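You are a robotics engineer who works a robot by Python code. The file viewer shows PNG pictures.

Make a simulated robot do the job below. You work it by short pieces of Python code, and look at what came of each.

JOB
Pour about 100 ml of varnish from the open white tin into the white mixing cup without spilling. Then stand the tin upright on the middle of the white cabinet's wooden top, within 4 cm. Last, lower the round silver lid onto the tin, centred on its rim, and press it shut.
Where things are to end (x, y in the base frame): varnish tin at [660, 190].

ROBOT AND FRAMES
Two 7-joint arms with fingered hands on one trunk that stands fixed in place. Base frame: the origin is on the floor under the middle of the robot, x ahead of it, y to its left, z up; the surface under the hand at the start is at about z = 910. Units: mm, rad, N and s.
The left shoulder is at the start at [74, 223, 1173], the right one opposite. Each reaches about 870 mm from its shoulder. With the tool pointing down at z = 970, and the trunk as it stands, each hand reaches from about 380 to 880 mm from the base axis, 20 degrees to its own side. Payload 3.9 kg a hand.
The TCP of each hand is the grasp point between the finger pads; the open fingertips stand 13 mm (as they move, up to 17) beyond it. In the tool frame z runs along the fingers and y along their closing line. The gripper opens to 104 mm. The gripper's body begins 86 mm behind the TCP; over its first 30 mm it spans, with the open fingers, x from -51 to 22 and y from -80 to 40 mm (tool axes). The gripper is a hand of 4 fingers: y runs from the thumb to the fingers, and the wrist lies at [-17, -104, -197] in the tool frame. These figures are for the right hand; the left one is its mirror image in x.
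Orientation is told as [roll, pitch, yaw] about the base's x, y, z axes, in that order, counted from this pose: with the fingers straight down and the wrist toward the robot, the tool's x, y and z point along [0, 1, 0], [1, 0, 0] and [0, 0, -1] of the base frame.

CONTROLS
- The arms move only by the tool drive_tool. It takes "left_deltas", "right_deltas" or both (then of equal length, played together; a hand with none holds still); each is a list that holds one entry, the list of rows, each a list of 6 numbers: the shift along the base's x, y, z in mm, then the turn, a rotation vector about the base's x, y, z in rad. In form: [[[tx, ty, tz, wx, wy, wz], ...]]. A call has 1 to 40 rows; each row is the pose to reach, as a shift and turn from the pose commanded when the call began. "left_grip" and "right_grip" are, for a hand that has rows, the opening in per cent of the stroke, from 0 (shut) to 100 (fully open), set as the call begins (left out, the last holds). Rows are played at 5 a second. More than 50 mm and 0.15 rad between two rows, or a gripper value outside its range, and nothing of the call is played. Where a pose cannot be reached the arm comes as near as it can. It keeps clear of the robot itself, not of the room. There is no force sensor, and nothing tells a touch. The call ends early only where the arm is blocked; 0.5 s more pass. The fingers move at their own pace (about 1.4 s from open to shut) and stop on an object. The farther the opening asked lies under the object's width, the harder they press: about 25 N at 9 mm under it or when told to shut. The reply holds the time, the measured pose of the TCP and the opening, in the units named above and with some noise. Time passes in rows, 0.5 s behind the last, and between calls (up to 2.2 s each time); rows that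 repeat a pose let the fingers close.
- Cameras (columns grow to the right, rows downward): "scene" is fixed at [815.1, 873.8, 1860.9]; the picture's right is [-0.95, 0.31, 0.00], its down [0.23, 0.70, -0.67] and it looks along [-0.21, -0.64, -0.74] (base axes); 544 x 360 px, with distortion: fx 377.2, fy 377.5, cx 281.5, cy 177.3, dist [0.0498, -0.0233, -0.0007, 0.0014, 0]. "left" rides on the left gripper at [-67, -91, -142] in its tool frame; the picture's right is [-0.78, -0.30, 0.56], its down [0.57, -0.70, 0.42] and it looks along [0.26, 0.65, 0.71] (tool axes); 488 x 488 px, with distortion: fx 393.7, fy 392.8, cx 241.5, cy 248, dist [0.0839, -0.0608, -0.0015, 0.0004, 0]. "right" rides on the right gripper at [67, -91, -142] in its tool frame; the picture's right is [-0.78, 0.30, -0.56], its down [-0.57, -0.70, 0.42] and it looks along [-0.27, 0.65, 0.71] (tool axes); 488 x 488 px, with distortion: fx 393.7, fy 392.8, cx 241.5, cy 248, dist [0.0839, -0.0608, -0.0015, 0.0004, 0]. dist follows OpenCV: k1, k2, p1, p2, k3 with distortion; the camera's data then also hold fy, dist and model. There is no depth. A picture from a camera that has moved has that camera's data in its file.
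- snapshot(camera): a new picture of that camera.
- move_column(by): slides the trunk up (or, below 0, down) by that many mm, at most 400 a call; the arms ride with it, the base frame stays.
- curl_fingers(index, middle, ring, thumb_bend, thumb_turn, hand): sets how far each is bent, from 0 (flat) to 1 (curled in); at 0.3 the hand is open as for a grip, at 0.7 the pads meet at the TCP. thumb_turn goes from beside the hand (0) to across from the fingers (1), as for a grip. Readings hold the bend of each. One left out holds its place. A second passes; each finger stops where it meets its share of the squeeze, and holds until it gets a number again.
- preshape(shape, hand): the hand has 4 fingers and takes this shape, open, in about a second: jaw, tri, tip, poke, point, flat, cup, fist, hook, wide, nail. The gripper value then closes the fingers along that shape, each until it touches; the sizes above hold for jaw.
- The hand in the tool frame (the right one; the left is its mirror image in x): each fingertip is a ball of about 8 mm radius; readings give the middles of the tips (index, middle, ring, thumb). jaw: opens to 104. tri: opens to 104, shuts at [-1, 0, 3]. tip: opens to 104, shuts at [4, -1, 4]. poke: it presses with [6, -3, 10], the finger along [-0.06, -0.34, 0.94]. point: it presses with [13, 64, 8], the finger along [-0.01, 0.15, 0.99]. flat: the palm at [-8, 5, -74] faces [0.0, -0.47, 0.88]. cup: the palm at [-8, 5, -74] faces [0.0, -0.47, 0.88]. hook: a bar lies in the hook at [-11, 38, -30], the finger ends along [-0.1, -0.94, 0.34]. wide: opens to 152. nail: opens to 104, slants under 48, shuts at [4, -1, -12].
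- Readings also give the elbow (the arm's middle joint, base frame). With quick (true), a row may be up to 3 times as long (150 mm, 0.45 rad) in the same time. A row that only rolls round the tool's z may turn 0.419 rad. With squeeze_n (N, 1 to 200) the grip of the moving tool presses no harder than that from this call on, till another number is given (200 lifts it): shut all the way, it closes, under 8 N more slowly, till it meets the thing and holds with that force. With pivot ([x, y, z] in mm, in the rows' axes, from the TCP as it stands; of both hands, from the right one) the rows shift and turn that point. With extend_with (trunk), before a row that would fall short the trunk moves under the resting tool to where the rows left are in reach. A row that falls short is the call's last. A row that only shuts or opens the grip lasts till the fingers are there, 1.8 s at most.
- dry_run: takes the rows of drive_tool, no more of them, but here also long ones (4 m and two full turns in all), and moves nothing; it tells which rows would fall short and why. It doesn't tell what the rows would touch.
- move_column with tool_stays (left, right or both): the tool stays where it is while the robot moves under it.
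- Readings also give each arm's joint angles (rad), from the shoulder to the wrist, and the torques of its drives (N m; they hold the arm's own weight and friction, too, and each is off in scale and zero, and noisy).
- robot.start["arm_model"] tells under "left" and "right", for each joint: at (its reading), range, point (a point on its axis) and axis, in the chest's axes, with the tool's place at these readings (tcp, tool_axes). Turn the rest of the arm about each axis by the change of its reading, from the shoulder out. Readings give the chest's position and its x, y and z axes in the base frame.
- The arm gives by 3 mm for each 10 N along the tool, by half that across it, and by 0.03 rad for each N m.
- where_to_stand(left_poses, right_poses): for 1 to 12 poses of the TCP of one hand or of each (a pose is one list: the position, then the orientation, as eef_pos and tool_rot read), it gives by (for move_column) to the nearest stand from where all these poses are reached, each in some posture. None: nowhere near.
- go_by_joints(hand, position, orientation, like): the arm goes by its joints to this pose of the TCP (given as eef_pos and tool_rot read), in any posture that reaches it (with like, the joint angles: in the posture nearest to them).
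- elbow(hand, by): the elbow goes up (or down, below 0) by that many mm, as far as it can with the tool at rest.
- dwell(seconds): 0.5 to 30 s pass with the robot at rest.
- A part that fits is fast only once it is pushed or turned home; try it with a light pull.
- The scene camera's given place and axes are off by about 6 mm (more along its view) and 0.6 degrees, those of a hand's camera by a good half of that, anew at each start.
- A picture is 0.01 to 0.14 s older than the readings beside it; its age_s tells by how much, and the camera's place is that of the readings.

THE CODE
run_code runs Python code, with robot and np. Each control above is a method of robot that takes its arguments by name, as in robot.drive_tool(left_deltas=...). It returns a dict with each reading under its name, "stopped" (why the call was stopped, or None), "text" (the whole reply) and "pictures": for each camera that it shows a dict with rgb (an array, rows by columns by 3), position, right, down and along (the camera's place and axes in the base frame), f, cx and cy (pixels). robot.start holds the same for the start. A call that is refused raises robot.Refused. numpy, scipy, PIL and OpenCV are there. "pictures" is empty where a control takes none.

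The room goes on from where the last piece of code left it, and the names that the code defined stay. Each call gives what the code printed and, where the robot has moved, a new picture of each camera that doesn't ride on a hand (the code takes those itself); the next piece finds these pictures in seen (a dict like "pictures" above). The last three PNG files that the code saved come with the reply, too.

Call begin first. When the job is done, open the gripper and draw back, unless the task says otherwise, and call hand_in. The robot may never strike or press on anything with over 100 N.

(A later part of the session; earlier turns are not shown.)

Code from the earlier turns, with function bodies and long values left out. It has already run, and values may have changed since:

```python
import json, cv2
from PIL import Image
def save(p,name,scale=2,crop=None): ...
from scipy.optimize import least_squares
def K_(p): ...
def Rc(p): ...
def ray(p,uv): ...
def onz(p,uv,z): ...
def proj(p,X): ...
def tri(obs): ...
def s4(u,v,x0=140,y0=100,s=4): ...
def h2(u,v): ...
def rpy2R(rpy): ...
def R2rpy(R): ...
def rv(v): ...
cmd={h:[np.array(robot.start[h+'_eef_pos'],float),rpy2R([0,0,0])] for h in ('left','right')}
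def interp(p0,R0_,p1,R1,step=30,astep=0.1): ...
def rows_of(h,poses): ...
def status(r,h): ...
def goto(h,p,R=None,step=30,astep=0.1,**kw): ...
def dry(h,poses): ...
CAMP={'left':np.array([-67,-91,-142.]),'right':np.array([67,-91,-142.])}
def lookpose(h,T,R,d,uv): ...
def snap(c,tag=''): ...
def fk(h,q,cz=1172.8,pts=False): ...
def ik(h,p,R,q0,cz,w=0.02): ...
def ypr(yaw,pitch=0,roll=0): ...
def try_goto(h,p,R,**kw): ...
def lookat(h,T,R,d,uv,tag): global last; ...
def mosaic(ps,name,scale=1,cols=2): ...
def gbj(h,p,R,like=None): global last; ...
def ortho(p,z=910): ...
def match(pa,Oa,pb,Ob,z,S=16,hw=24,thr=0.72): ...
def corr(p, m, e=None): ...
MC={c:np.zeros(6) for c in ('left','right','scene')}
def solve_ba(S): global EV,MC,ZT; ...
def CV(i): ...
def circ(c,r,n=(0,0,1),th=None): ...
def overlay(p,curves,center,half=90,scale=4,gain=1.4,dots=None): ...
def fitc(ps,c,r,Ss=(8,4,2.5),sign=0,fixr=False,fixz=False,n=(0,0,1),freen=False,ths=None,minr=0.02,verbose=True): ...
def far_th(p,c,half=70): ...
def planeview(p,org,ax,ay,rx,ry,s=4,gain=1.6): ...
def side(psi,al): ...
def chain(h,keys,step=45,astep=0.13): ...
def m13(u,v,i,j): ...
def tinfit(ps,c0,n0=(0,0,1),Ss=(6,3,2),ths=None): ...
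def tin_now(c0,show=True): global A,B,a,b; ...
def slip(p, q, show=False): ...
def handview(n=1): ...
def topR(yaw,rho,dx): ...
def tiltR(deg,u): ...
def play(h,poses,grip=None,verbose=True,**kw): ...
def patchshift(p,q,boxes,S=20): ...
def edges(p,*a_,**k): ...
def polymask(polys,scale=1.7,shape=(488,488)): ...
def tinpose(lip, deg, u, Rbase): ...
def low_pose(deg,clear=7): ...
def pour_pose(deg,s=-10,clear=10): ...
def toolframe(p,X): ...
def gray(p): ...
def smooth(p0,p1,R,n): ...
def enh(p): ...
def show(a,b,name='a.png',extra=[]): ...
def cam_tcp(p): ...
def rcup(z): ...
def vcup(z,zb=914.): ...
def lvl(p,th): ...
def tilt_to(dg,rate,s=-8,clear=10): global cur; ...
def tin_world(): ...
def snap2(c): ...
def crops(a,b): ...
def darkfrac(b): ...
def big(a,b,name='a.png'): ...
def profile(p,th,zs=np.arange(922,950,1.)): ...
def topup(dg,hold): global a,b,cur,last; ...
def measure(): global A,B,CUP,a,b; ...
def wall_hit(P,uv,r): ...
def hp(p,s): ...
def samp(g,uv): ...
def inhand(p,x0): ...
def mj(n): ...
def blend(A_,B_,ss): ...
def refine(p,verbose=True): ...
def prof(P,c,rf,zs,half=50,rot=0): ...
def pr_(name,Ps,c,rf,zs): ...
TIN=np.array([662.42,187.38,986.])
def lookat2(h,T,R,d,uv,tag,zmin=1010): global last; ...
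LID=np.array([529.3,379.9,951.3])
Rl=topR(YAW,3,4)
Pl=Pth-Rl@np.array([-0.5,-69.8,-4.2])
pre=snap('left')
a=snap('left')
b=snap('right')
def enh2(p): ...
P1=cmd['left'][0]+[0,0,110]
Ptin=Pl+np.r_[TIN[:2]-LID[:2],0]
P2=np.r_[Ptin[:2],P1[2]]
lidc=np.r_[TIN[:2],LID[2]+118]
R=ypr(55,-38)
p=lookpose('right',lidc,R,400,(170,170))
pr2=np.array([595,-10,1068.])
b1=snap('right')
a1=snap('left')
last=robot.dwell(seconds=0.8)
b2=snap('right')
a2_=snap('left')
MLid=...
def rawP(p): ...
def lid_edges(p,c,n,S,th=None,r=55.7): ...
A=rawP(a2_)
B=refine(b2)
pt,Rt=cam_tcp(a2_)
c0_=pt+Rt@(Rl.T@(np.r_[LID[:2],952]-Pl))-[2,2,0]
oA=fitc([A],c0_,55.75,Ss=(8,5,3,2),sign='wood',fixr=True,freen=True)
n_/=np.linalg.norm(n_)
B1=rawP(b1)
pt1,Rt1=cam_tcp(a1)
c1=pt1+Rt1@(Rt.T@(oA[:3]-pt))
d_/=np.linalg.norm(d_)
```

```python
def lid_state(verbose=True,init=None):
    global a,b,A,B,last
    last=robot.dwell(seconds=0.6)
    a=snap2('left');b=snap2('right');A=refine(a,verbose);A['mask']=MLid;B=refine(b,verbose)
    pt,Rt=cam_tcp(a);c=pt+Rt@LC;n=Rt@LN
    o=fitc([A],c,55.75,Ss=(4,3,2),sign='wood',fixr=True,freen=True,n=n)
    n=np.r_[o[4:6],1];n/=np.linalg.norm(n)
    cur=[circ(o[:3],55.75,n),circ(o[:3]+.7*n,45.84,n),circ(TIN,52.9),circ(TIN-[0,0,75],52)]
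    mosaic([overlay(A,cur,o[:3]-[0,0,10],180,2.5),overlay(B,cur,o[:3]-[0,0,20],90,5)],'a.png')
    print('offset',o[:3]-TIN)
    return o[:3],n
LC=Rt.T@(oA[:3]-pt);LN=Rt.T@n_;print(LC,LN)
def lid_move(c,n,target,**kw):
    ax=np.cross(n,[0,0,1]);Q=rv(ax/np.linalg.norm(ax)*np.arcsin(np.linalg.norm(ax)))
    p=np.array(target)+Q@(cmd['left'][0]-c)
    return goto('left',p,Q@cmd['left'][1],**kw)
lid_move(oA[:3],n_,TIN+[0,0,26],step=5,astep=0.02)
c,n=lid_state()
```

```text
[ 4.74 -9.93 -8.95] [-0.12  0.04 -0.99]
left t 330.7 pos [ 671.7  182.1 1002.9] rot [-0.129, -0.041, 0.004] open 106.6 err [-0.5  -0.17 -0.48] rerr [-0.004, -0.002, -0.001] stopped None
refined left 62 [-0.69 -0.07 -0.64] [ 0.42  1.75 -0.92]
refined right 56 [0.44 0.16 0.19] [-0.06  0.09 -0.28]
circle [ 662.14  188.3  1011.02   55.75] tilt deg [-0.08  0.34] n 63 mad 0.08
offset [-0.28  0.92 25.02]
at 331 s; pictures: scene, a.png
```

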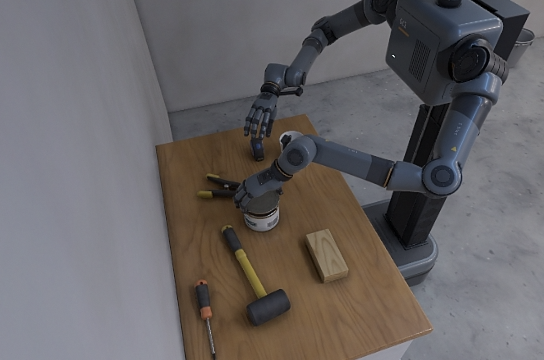

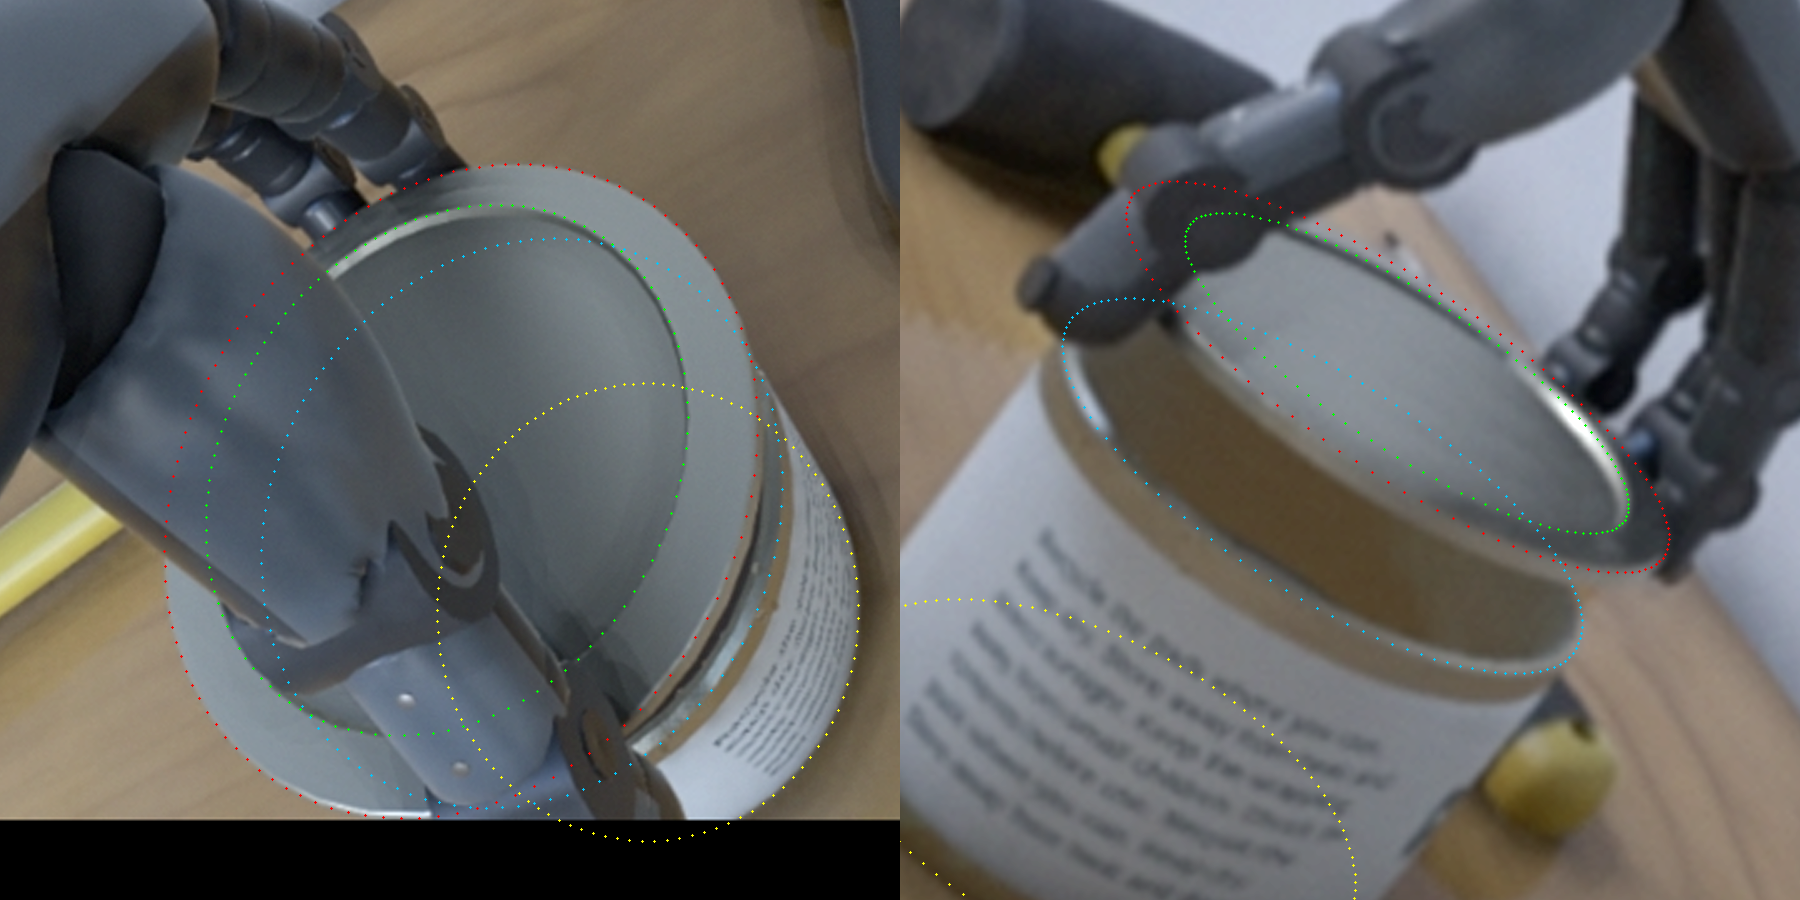

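```python
Ap=refine(pre);Ap['mask']=MLid
o0=fitc([Ap],[529.3,379.9,952.5],55.75,Ss=(4,3,2),sign='wood',fixr=True,freen=True)
o1=fitc([Ap],[529.3,379.9,952.7],55.75,Ss=(4,3,2),sign='wood',fixz=True)
o2=fitc([A],c,o1[3],Ss=(3,2),sign='wood',fixr=True,freen=True,n=n)
# dark inner step of the lid, both views
thA_=far_th(A,c,50)-1.3;thB_=far_th(B,c,35)+0.25
o3=fitc([A,B],c-[0,0,1],45.84,Ss=(3,2),sign=1,fixr=True,n=n,ths=[thA_,thB_])
o4=fitc([Ap],[529.3,379.9,952.6],45.84,Ss=(3,2),sign=1,fixr=True,fixz=True,ths=[far_th(Ap,LID,50)-1.3])
print(o3[:3]-TIN)
mosaic([overlay(A,[circ(o3[:3],45.84,n,thA_),circ(o3[:3],55.3,n)],c-[0,0,10],180,2.5),overlay(B,[circ(o3[:3],45.84,n,thB_),circ(o3[:3],55.3,n),circ(o3[:3]-4.5*n,55.3,n)],c-[0,0,10],75,6)],'a.png')
```

```text
refined left 35 [-0.7  -0.11  0.05] [-0.06 -0.66 -0.04]
circle [529.05 379.42 952.59  55.75] tilt deg [ 0.15 -0.02] n 66 mad 0.09
circle [528.93 379.41 952.7   55.69] tilt deg [0. 0.] n 66 mad 0.09
circle [ 662.05  188.26 1011.17   55.69] tilt deg [-0.12  0.32] n 63 mad 0.09
circle [ 658.8   187.9  1012.03   45.84] tilt deg [-0.08  0.34] n 105 mad 0.58
circle [529.31 379.87 952.6   45.84] tilt deg [0. 0.] n 32 mad 0.02
[-3.62  0.52 26.03]
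at 331 s; pictures: a.png
```

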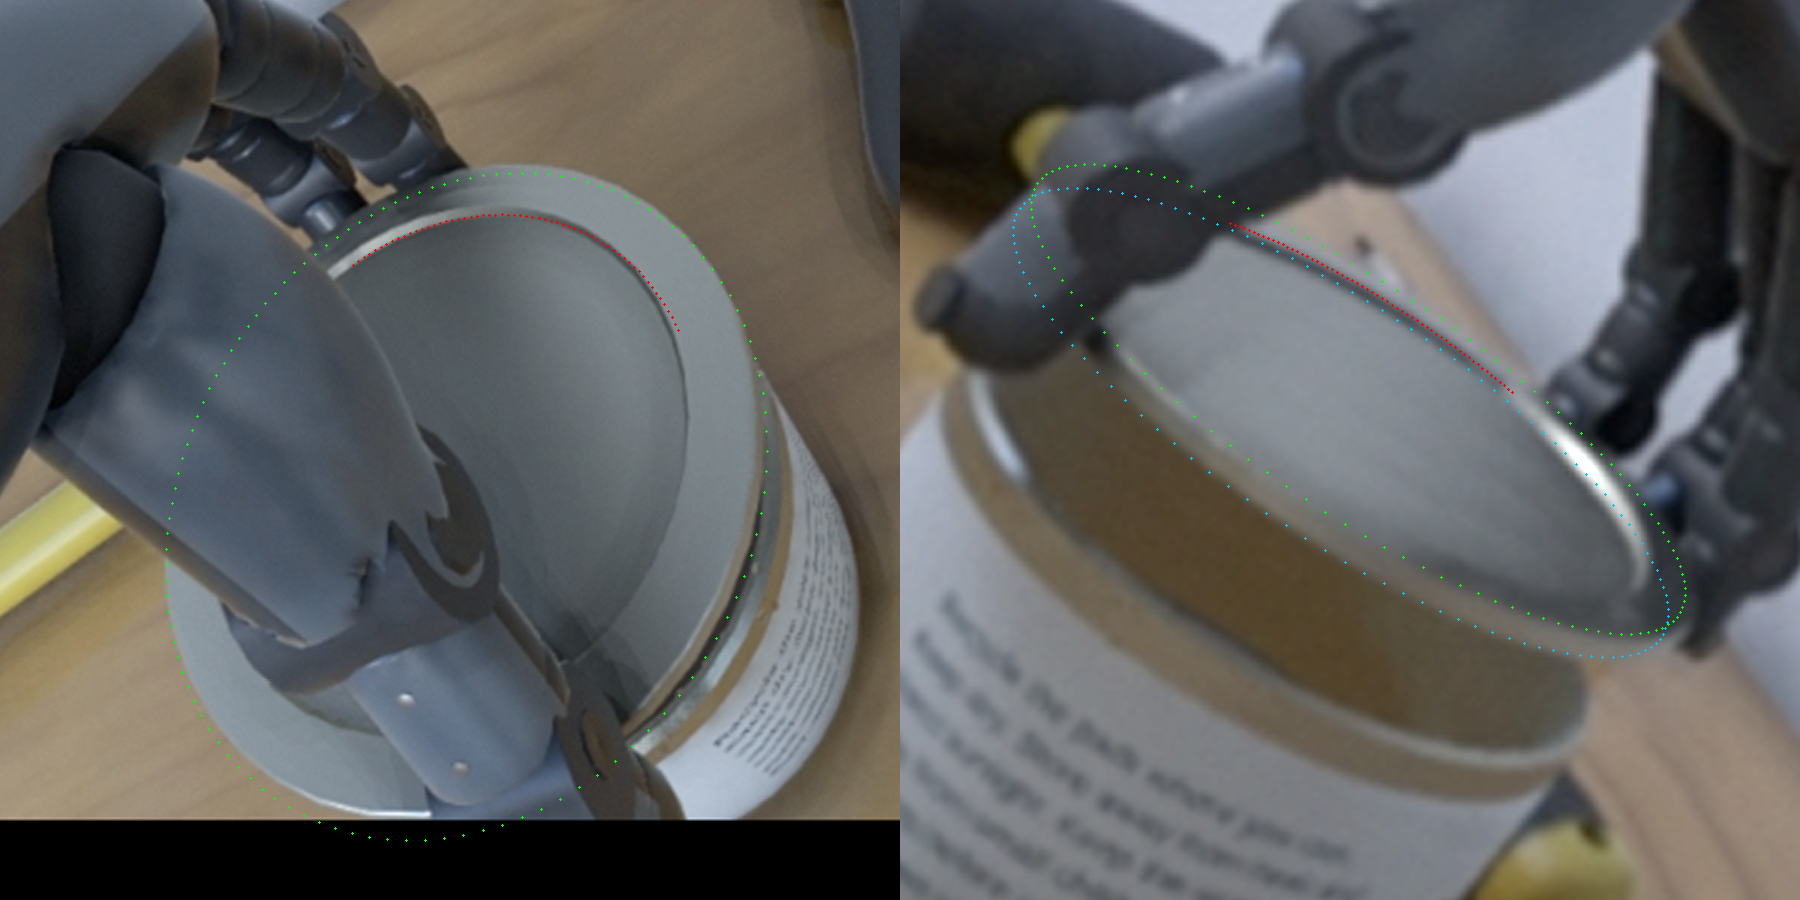

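```python
goto('left',cmd['left'][0]+[0,-1.2,-12.5],step=2.5)
c,n=lid_state();print(last['left_fingertips'])
```

```text
left t 332.8 pos [673.2 181.1 991.2] rot [-0.127, -0.046, 0.006] open 106.6 err [1.   0.03 0.32] rerr [-0.002, -0.007, 0.002] stopped None
refined left 63 [ 0.17 -0.1   0.25] [ 0.29 -0.15 -0.55]
refined right 56 [0.4  0.06 0.06] [0.48 0.02 0.12]
circle [662.38 187.53 999.6   55.75] tilt deg [-0.2  -0.01] n 63 mad 0.1
offset [-0.04  0.15 13.6 ]
[[-11.6, 49.2, 3.1], [11.1, 49.2, 2.2], [33.2, 41.8, 1.5], [-1.7, -71.8, -5.5]]
at 333 s; pictures: scene, a.png
```

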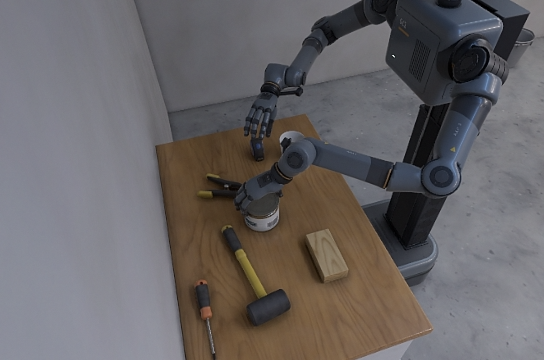

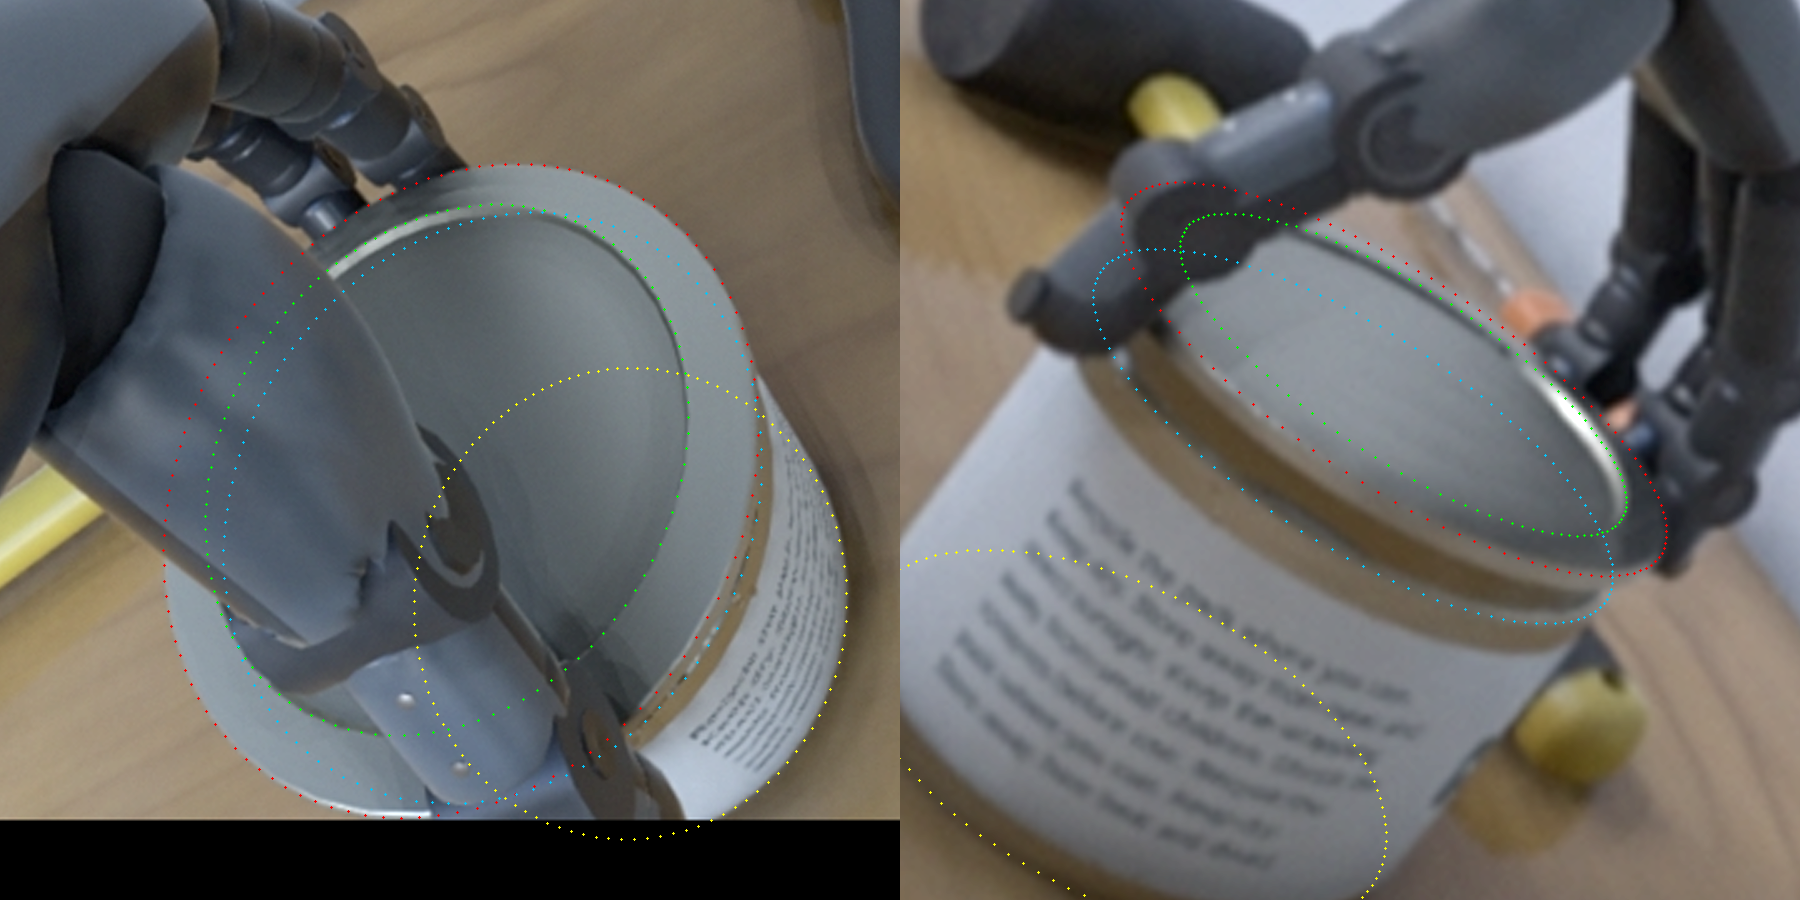

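```python
def tin_shift(P0_,P1_,c0=TIN,half=55,rot=0,zr=(12,66),verbose=True):
    th=far_th(P0_,c0,half)+np.pi+rot;th=np.linspace(th[0],th[-1],140)
    X=np.vstack([circ(c0-[0,0,z],52,th=th) for z in np.arange(zr[0],zr[1],.7)])
    x=np.zeros(3)
    def W(x): return (X-c0)@rv([0,0,x[2]/50]).T+c0+[x[0],x[1],0]
    for s in (3,1.5,0.8):
        g0=samp(hp(P0_,s),proj(P0_,X));g1=hp(P1_,s)
        x=least_squares(lambda x: samp(g1,proj(P1_,W(x)))-g0,x,loss='soft_l1',f_scale=0.03,jac='3-point').x
    if verbose: print('tin shift',x[:2],'yaw deg %.1f'%np.rad2deg(x[2]/50),'corr %.2f'%np.corrcoef(g0,samp(g1,proj(P1_,W(x))))[0,1])
    return x
Bb2=refine(b2);Aa2=refine(a2_)
xs=tin_shift(Bb2,B,half=80,zr=(10,78));xa=tin_shift(Aa2,A,half=35,rot=0.6,zr=(18,78))
g0=cv2.cvtColor(overlay(Bb2,[],TIN-[0,0,30],90,5),cv2.COLOR_RGB2GRAY);g1=cv2.cvtColor(overlay(B,[],TIN-[0,0,30],90,5),cv2.COLOR_RGB2GRAY)
Image.fromarray(np.dstack([g0,g1,g1])).save('a.png')
```

```text
refined right 53 [0.38 0.07 0.07] [ 0.21 -0.11  0.04]
refined left 55 [-0.12  0.8  -0.24] [ 1.84  0.41 -0.06]
tin shift [0.01 0.15] yaw deg 0.1 corr 0.89
tin shift [ 0.26 -0.06] yaw deg -0.8 corr 0.90
at 333 s; pictures: a.png
```

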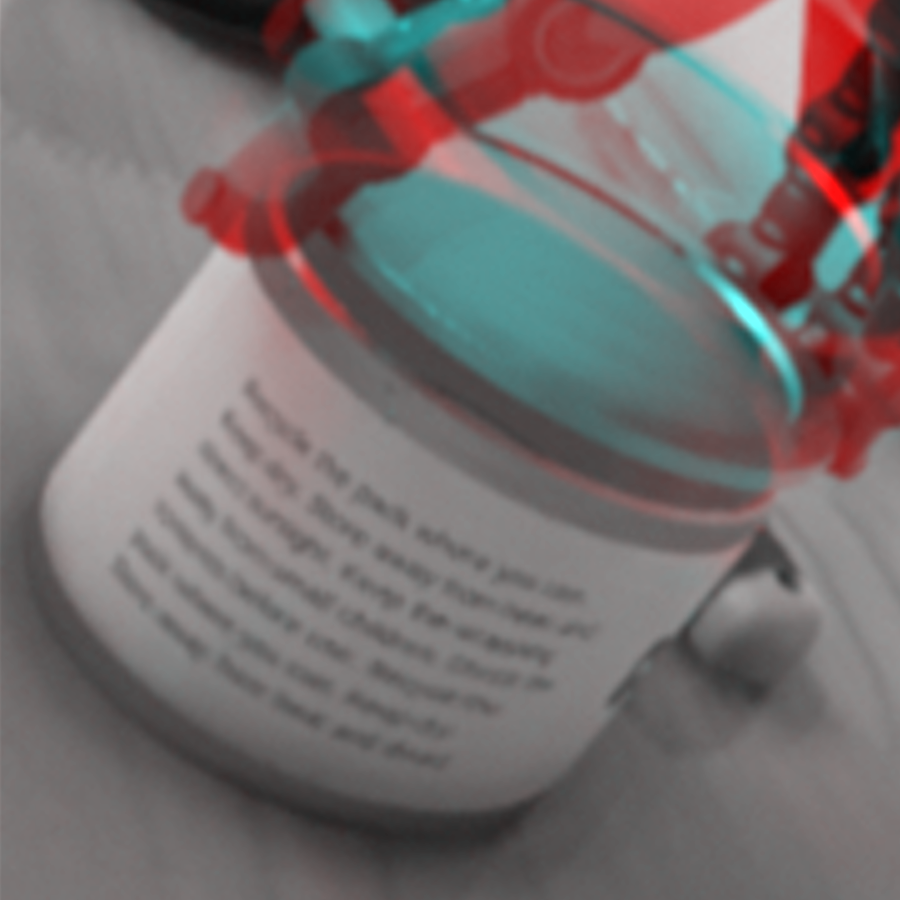

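```python
goto('left',cmd['left'][0]+[0,0,-9.5],step=1.2)
c,n=lid_state();print(last['left_fingertips'])
xs=tin_shift(Bb2,B,half=80,zr=(12,78))
```

```text
left t 335.5 pos [673.7 181.3 982.4] rot [-0.128, -0.042, 0.004] open 106.6 err [1.5  0.23 1.02] rerr [-0.003, -0.003, -0.0] stopped None
refined left 57 [-0.23  0.15 -0.03] [ 0.24 -0.08  0.08]
refined right 52 [0.51 0.19 0.15] [0.16 0.14 0.19]
circle [663.37 186.36 989.36  55.75] tilt deg [-0.13  0.02] n 63 mad 0.11
offset [ 0.95 -1.02  3.36]
[[-11.6, 49.2, 3.1], [11.0, 50.0, 0.4], [33.2, 41.8, 1.5], [-1.7, -71.8, -5.5]]
tin shift [-1.36 -0.68] yaw deg -0.0 corr 0.81
at 336 s; pictures: scene, a.png
```

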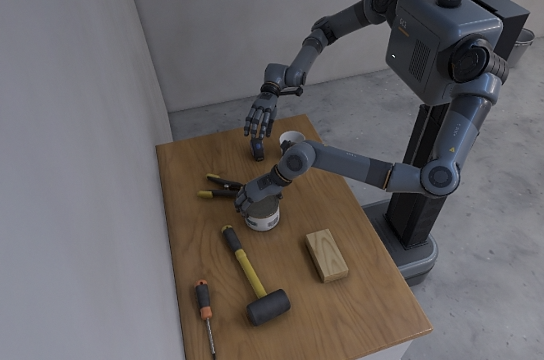

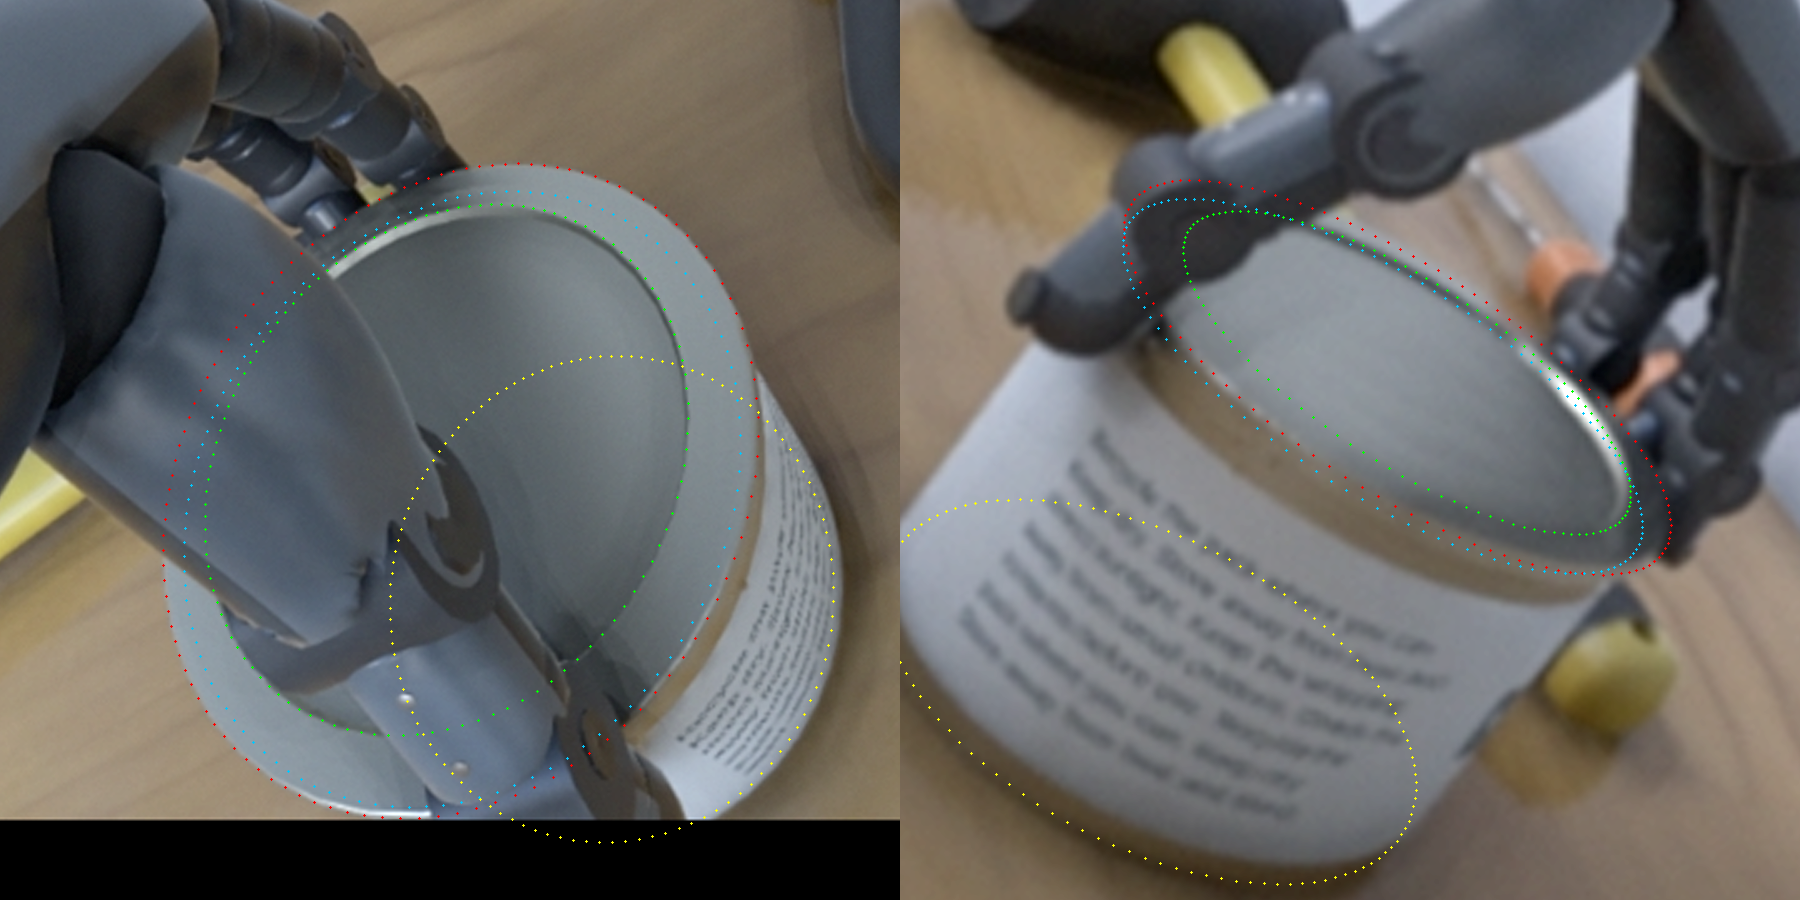

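```python
last=robot.curl_fingers(index=0.33,middle=0.33,ring=0.38,hand='left');print(last['left_fingertips'])
last=robot.curl_fingers(index=0.22,middle=0.22,ring=0.22,hand='left');print(last['left_fingertips'])
goto('left',cmd['left'][0]+[-5,0,0],step=1.5)
goto('left',cmd['left'][0]+[0,0,40],step=6)
last=robot.dwell(seconds=0.6)
a=snap2('left');b=snap2('right');A=refine(a);B=refine(b)
xs=tin_shift(Bb2,B,half=80,zr=(12,78))
mosaic([overlay(A,[],TIN-[0,0,10],150,3),overlay(B,[],TIN-[0,0,20],90,5)],'a.png')
```

```text
[[-11.6, 50.1, 3.5], [11.8, 57.1, 1.4], [33.2, 49.4, 1.6], [-2.4, -73.1, -4.8]]
[[-13.3, 67.9, -1.1], [10.9, 68.1, 2.4], [36.5, 67.6, -2.6], [-2.4, -73.1, -4.8]]
left t 339.6 pos [667.1 182.2 982.1] rot [-0.127, -0.043, 0.006] open 127.7 err [-0.1   1.13  0.72] rerr [-0.002, -0.004, 0.002] stopped None
left t 341.2 pos [ 667.   182.  1020.4] rot [-0.127, -0.043, 0.006] open 127.7 err [-0.2   0.93 -0.98] rerr [-0.002, -0.004, 0.002] stopped None
refined left 65 [-0.19  0.5  -0.52] [0.96 1.17 0.18]
refined right 50 [0.35 0.13 0.2 ] [-0.03 -0.01 -0.01]
tin shift [-1.39 -0.77] yaw deg -0.1 corr 0.98
at 342 s; pictures: scene, a.png
```

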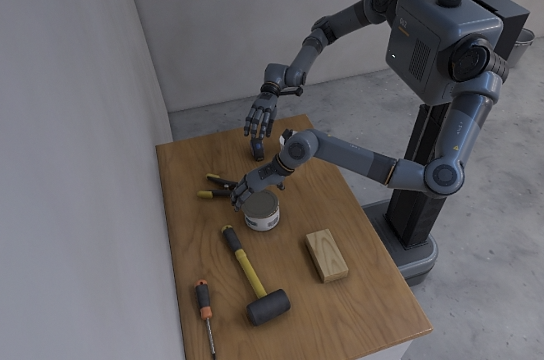

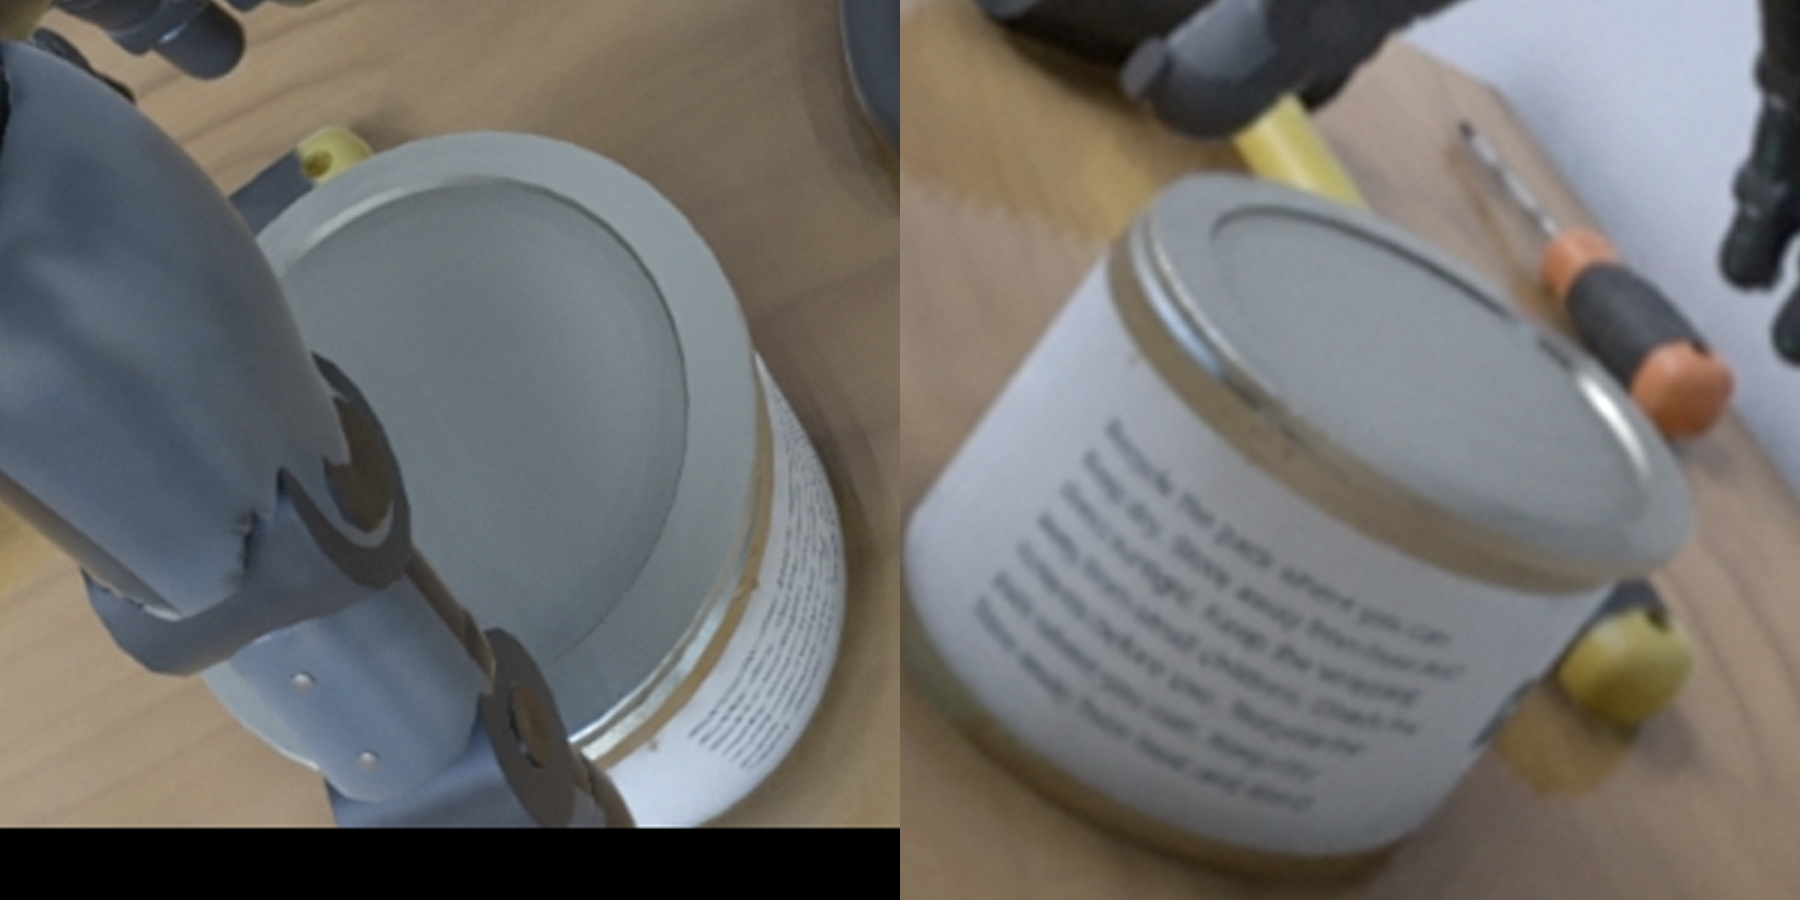

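```python
TINn=TIN+[xs[0],xs[1],0]
def lidfit(Ps,c0,fixz=False):
    o=fitc(Ps,c0,55.75,Ss=(7,4,3,2),sign='wood',fixr=True,fixz=fixz,ths=[far_th(p,c0,100) for p in Ps])
    return o
A['mask']=polymask([[(0,230),(220,225),(420,365),(425,395),(395,410),(320,450),(410,560),(455,670),(545,740),(600,830),(385,830),(330,755),(255,730),(245,665),(0,600)]])
o=lidfit([A,B],[666,187,990.5]);print('offset',o[:3]-TINn)
cur_=[circ(o[:3],55.75),circ(o[:3],45.84),circ(TINn,52.9),circ(TINn-[0,0,75],52)]
mosaic([overlay(A,cur_,TIN-[0,0,10],150,3),overlay(B,cur_,TIN-[0,0,20],90,5)],'a.png')
```

```text
circle [665.21 186.54 990.13  55.75] tilt deg [0. 0.] n 82 mad 0.28
offset [ 4.19 -0.07  4.13]
at 342 s; pictures: a.png
```

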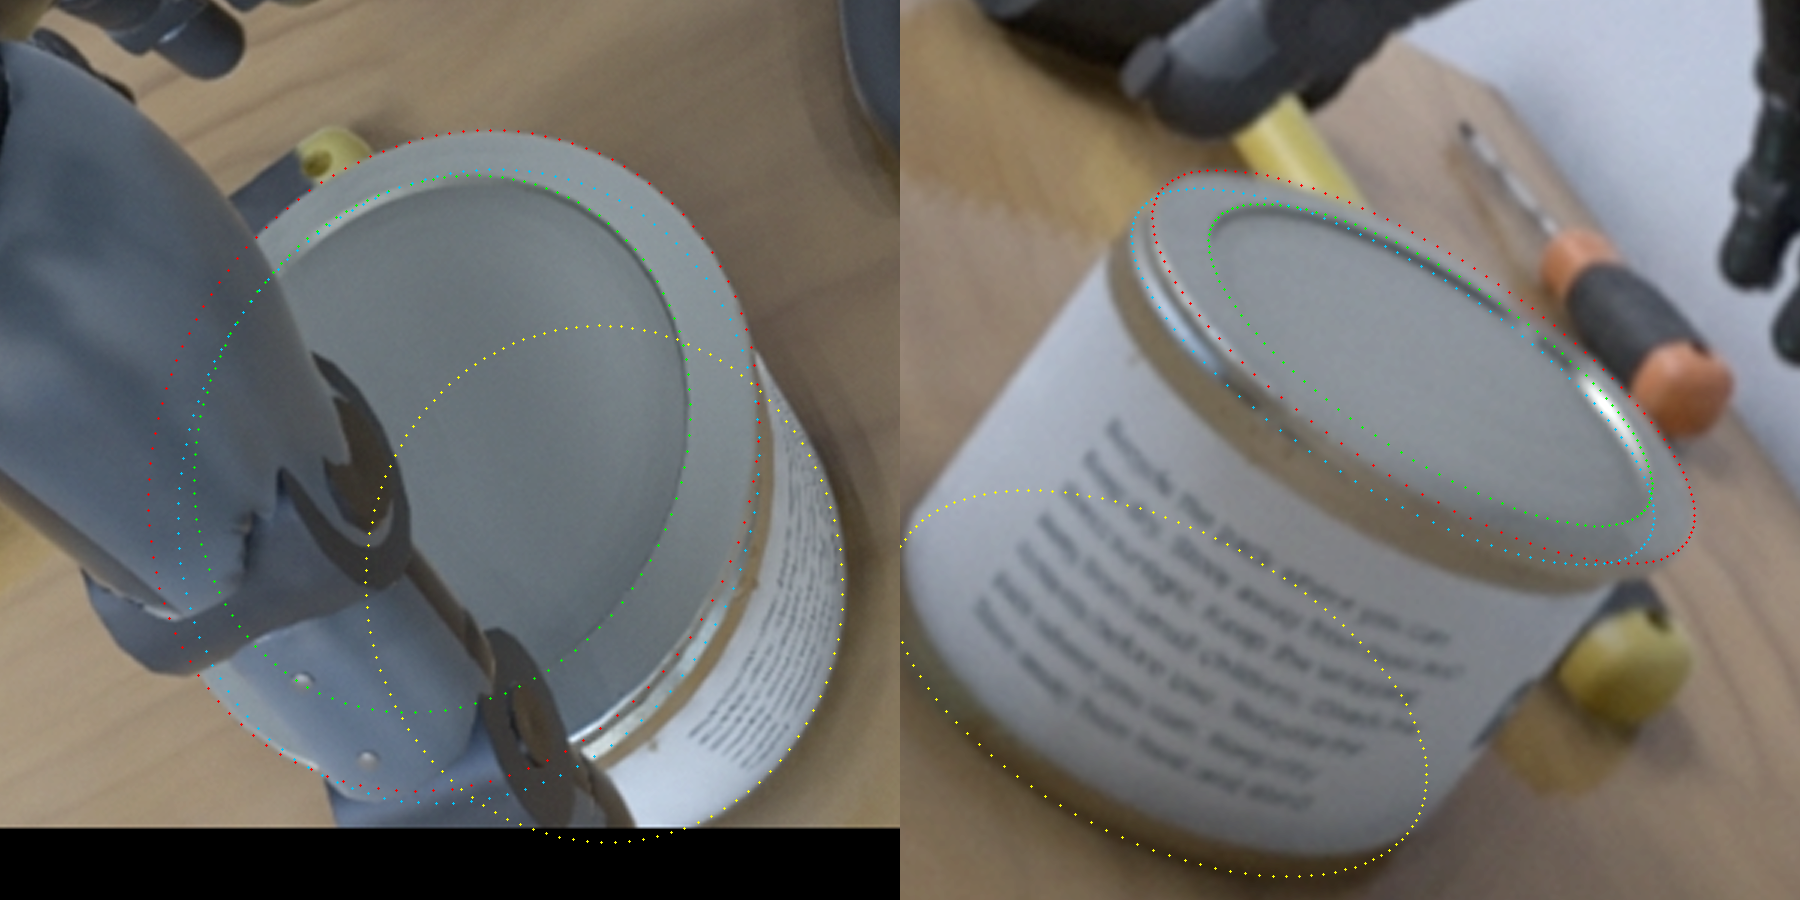

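```python
Rn=topR(0,3,-6);ft=np.array(last['left_fingertips']);mid=Rn@((ft[0]+ft[1])/2)
lidc=o[:3].copy()
def push_pose(xc,gap):  # TCP for fingertips a gap beyond the edge of a lid centred at xc
    return np.array([xc+np.sqrt(63.5**2-12**2)+gap,TINn[1],988.0])-mid
P=push_pose(lidc[0],6);print([P+Rn@f for f in ft])
goto('left',P+[0,0,35],Rn,step=10,astep=0.04)
goto('left',P,step=6)
def measure_lid(c0):
    global a,b,A,B,last,TINn,xs
    last=robot.dwell(seconds=0.5)
    a=snap2('left');b=snap2('right');A=refine(a,False);A['mask']=MLid;B=refine(b,False)
    xs=tin_shift(Bb2,B,half=70,zr=(16,78),verbose=False);TINn=TIN+[xs[0],xs[1],0]
    o=fitc([A],[c0[0],c0[1],990.1],55.75,Ss=(6,4,3,2),sign='wood',fixr=True,fixz=True,verbose=False)
    of=fitc([A],o[:3],55.75,Ss=(3,2),sign='wood',fixr=True,verbose=False)
    print('tin',TINn[:2],'lid',o[:2],'offset',o[:2]-TINn[:2],'free z',of[:3],of[:2]-TINn[:2])
    cur_=[circ(o[:3],55.75),circ(o[:3],45.84),circ(TINn,52.9),circ(TINn-[0,0,75],52)]
    mosaic([overlay(A,cur_,TIN-[0,0,10],180,2.5),overlay(B,cur_,TIN-[0,0,20],90,5)],'a.png')
    return o[:3]
l1=measure_lid(lidc)
goto('left',push_pose(lidc[0],-1.5),step=1)
l1=measure_lid(l1)
```

```text
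[array([731.86, 174.44, 988.54]), array([735.28, 198.79, 987.46]), array([732.63, 222.79, 995.38]), array([590.  , 185.23, 984.52])]
left t 343.5 pos [ 662.5  186.6 1018. ] rot [0.103, -0.058, -0.003] open 127.7 err [ 0.49 -1.14 -1.45] rerr [-0.002, -0.006, -0.0] stopped None
left t 345.0 pos [663.1 187.5 983.3] rot [0.105, -0.056, -0.003] open 127.7 err [ 1.09 -0.24 -1.15] rerr [0.0, -0.004, -0.0] stopped None
tin [661.03 186.48] lid [665.15 186.36] offset [ 4.13 -0.11] free z [666.   186.4  988.91] [ 4.97 -0.07]
left t 347.6 pos [654.  187.7 983.9] rot [0.103, -0.058, -0.004] open 127.8 err [-0.51  0.09 -0.55] rerr [-0.002, -0.006, -0.001] stopped None
tin [661.04 186.52] lid [660.63 187.07] offset [-0.41  0.54] free z [661.35 187.14 989.17] [0.3  0.62]
at 348 s; pictures: scene, a.png
```

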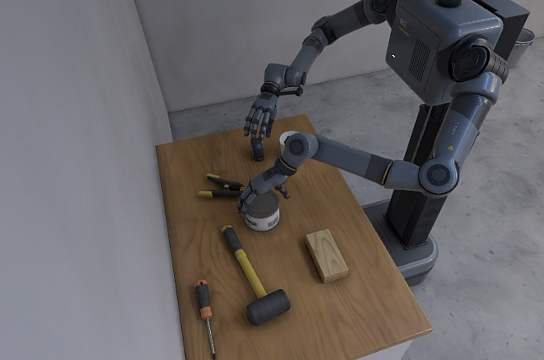

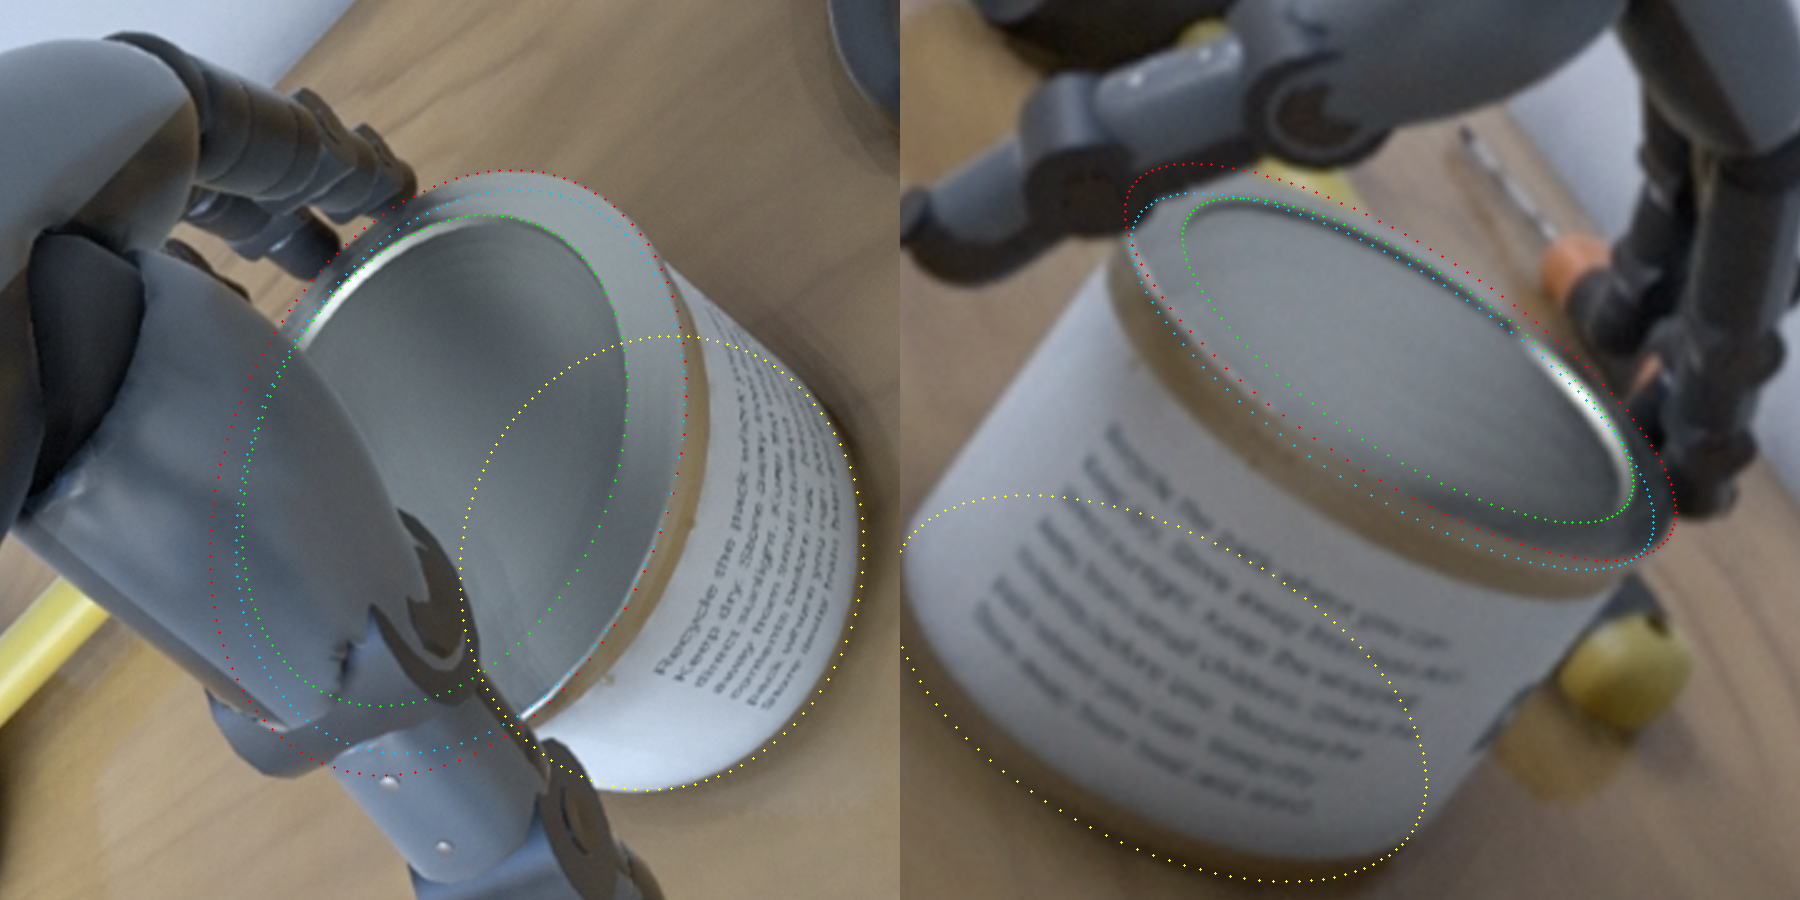

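```python
goto('left',cmd['left'][0]+[6,0,0],step=2)
goto('left',cmd['left'][0]+[0,0,75],step=10)
l1=measure_lid(l1);Bpre=B;Apre=A
goto('left',[662,187,1080],ypr(0),step=15,astep=0.04)
r=play('left',[tuple(cmd['left'])],squeeze_n=200)
last=robot.preshape(shape='fist',hand='left');last=robot.dwell(seconds=1);print(last['left_fingertips'],last['left_bend'],last['left_opening'])
a=snap2('left');b=snap2('right');B=refine(b);pt,Rt=cam_tcp(a)
mosaic([overlay(B,[pt[None]],pt+[0,0,30],110,4,1.6),cv2.resize(enh2(a),(880,880))],'b.png')
Image.fromarray(planeview(B,pt,Rt[:,1],Rt[:,2],(-110,110),(-130,60))).save('c.png')
```

```text
left t 348.9 pos [660.6 187.3 985.4] rot [0.105, -0.056, -0.004] open 127.7 err [ 0.09 -0.31  0.95] rerr [0.0, -0.004, -0.001] stopped None
left t 350.9 pos [ 661.3  188.3 1059.5] rot [0.104, -0.049, -0.004] open 127.7 err [0.79 0.69 0.05] rerr [-0.001, 0.003, -0.001] stopped None
tin [661.05 186.53] lid [660.92 187.38] offset [-0.14  0.85] free z [661.1  187.42 989.74] [0.05 0.89]
left t 352.4 pos [ 661.3  186.5 1080.9] rot [-0.003, 0.0, -0.001] open 127.7 err [-0.7 -0.5  0.9] rerr [-0.003, 0.0, -0.001] stopped None
left t 352.7 pos [ 661.5  186.3 1080.6] rot [-0.001, 0.0, -0.001] open 127.7 err [-0.5 -0.7  0.6] rerr [-0.001, 0.0, -0.001] stopped None
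[[-7.7, -5.3, -56.5], [10.6, -6.6, -56.1], [30.1, -10.1, -60.7], [-20.9, 16.1, -18.7]] [0.99, 1.0, 1.0, 0.85, 0.84] 0.2
refined right 52 [0.39 0.07 0.03] [ 0.47 -0.06  0.09]
at 355 s; pictures: scene, a.png, b.png, c.png
```

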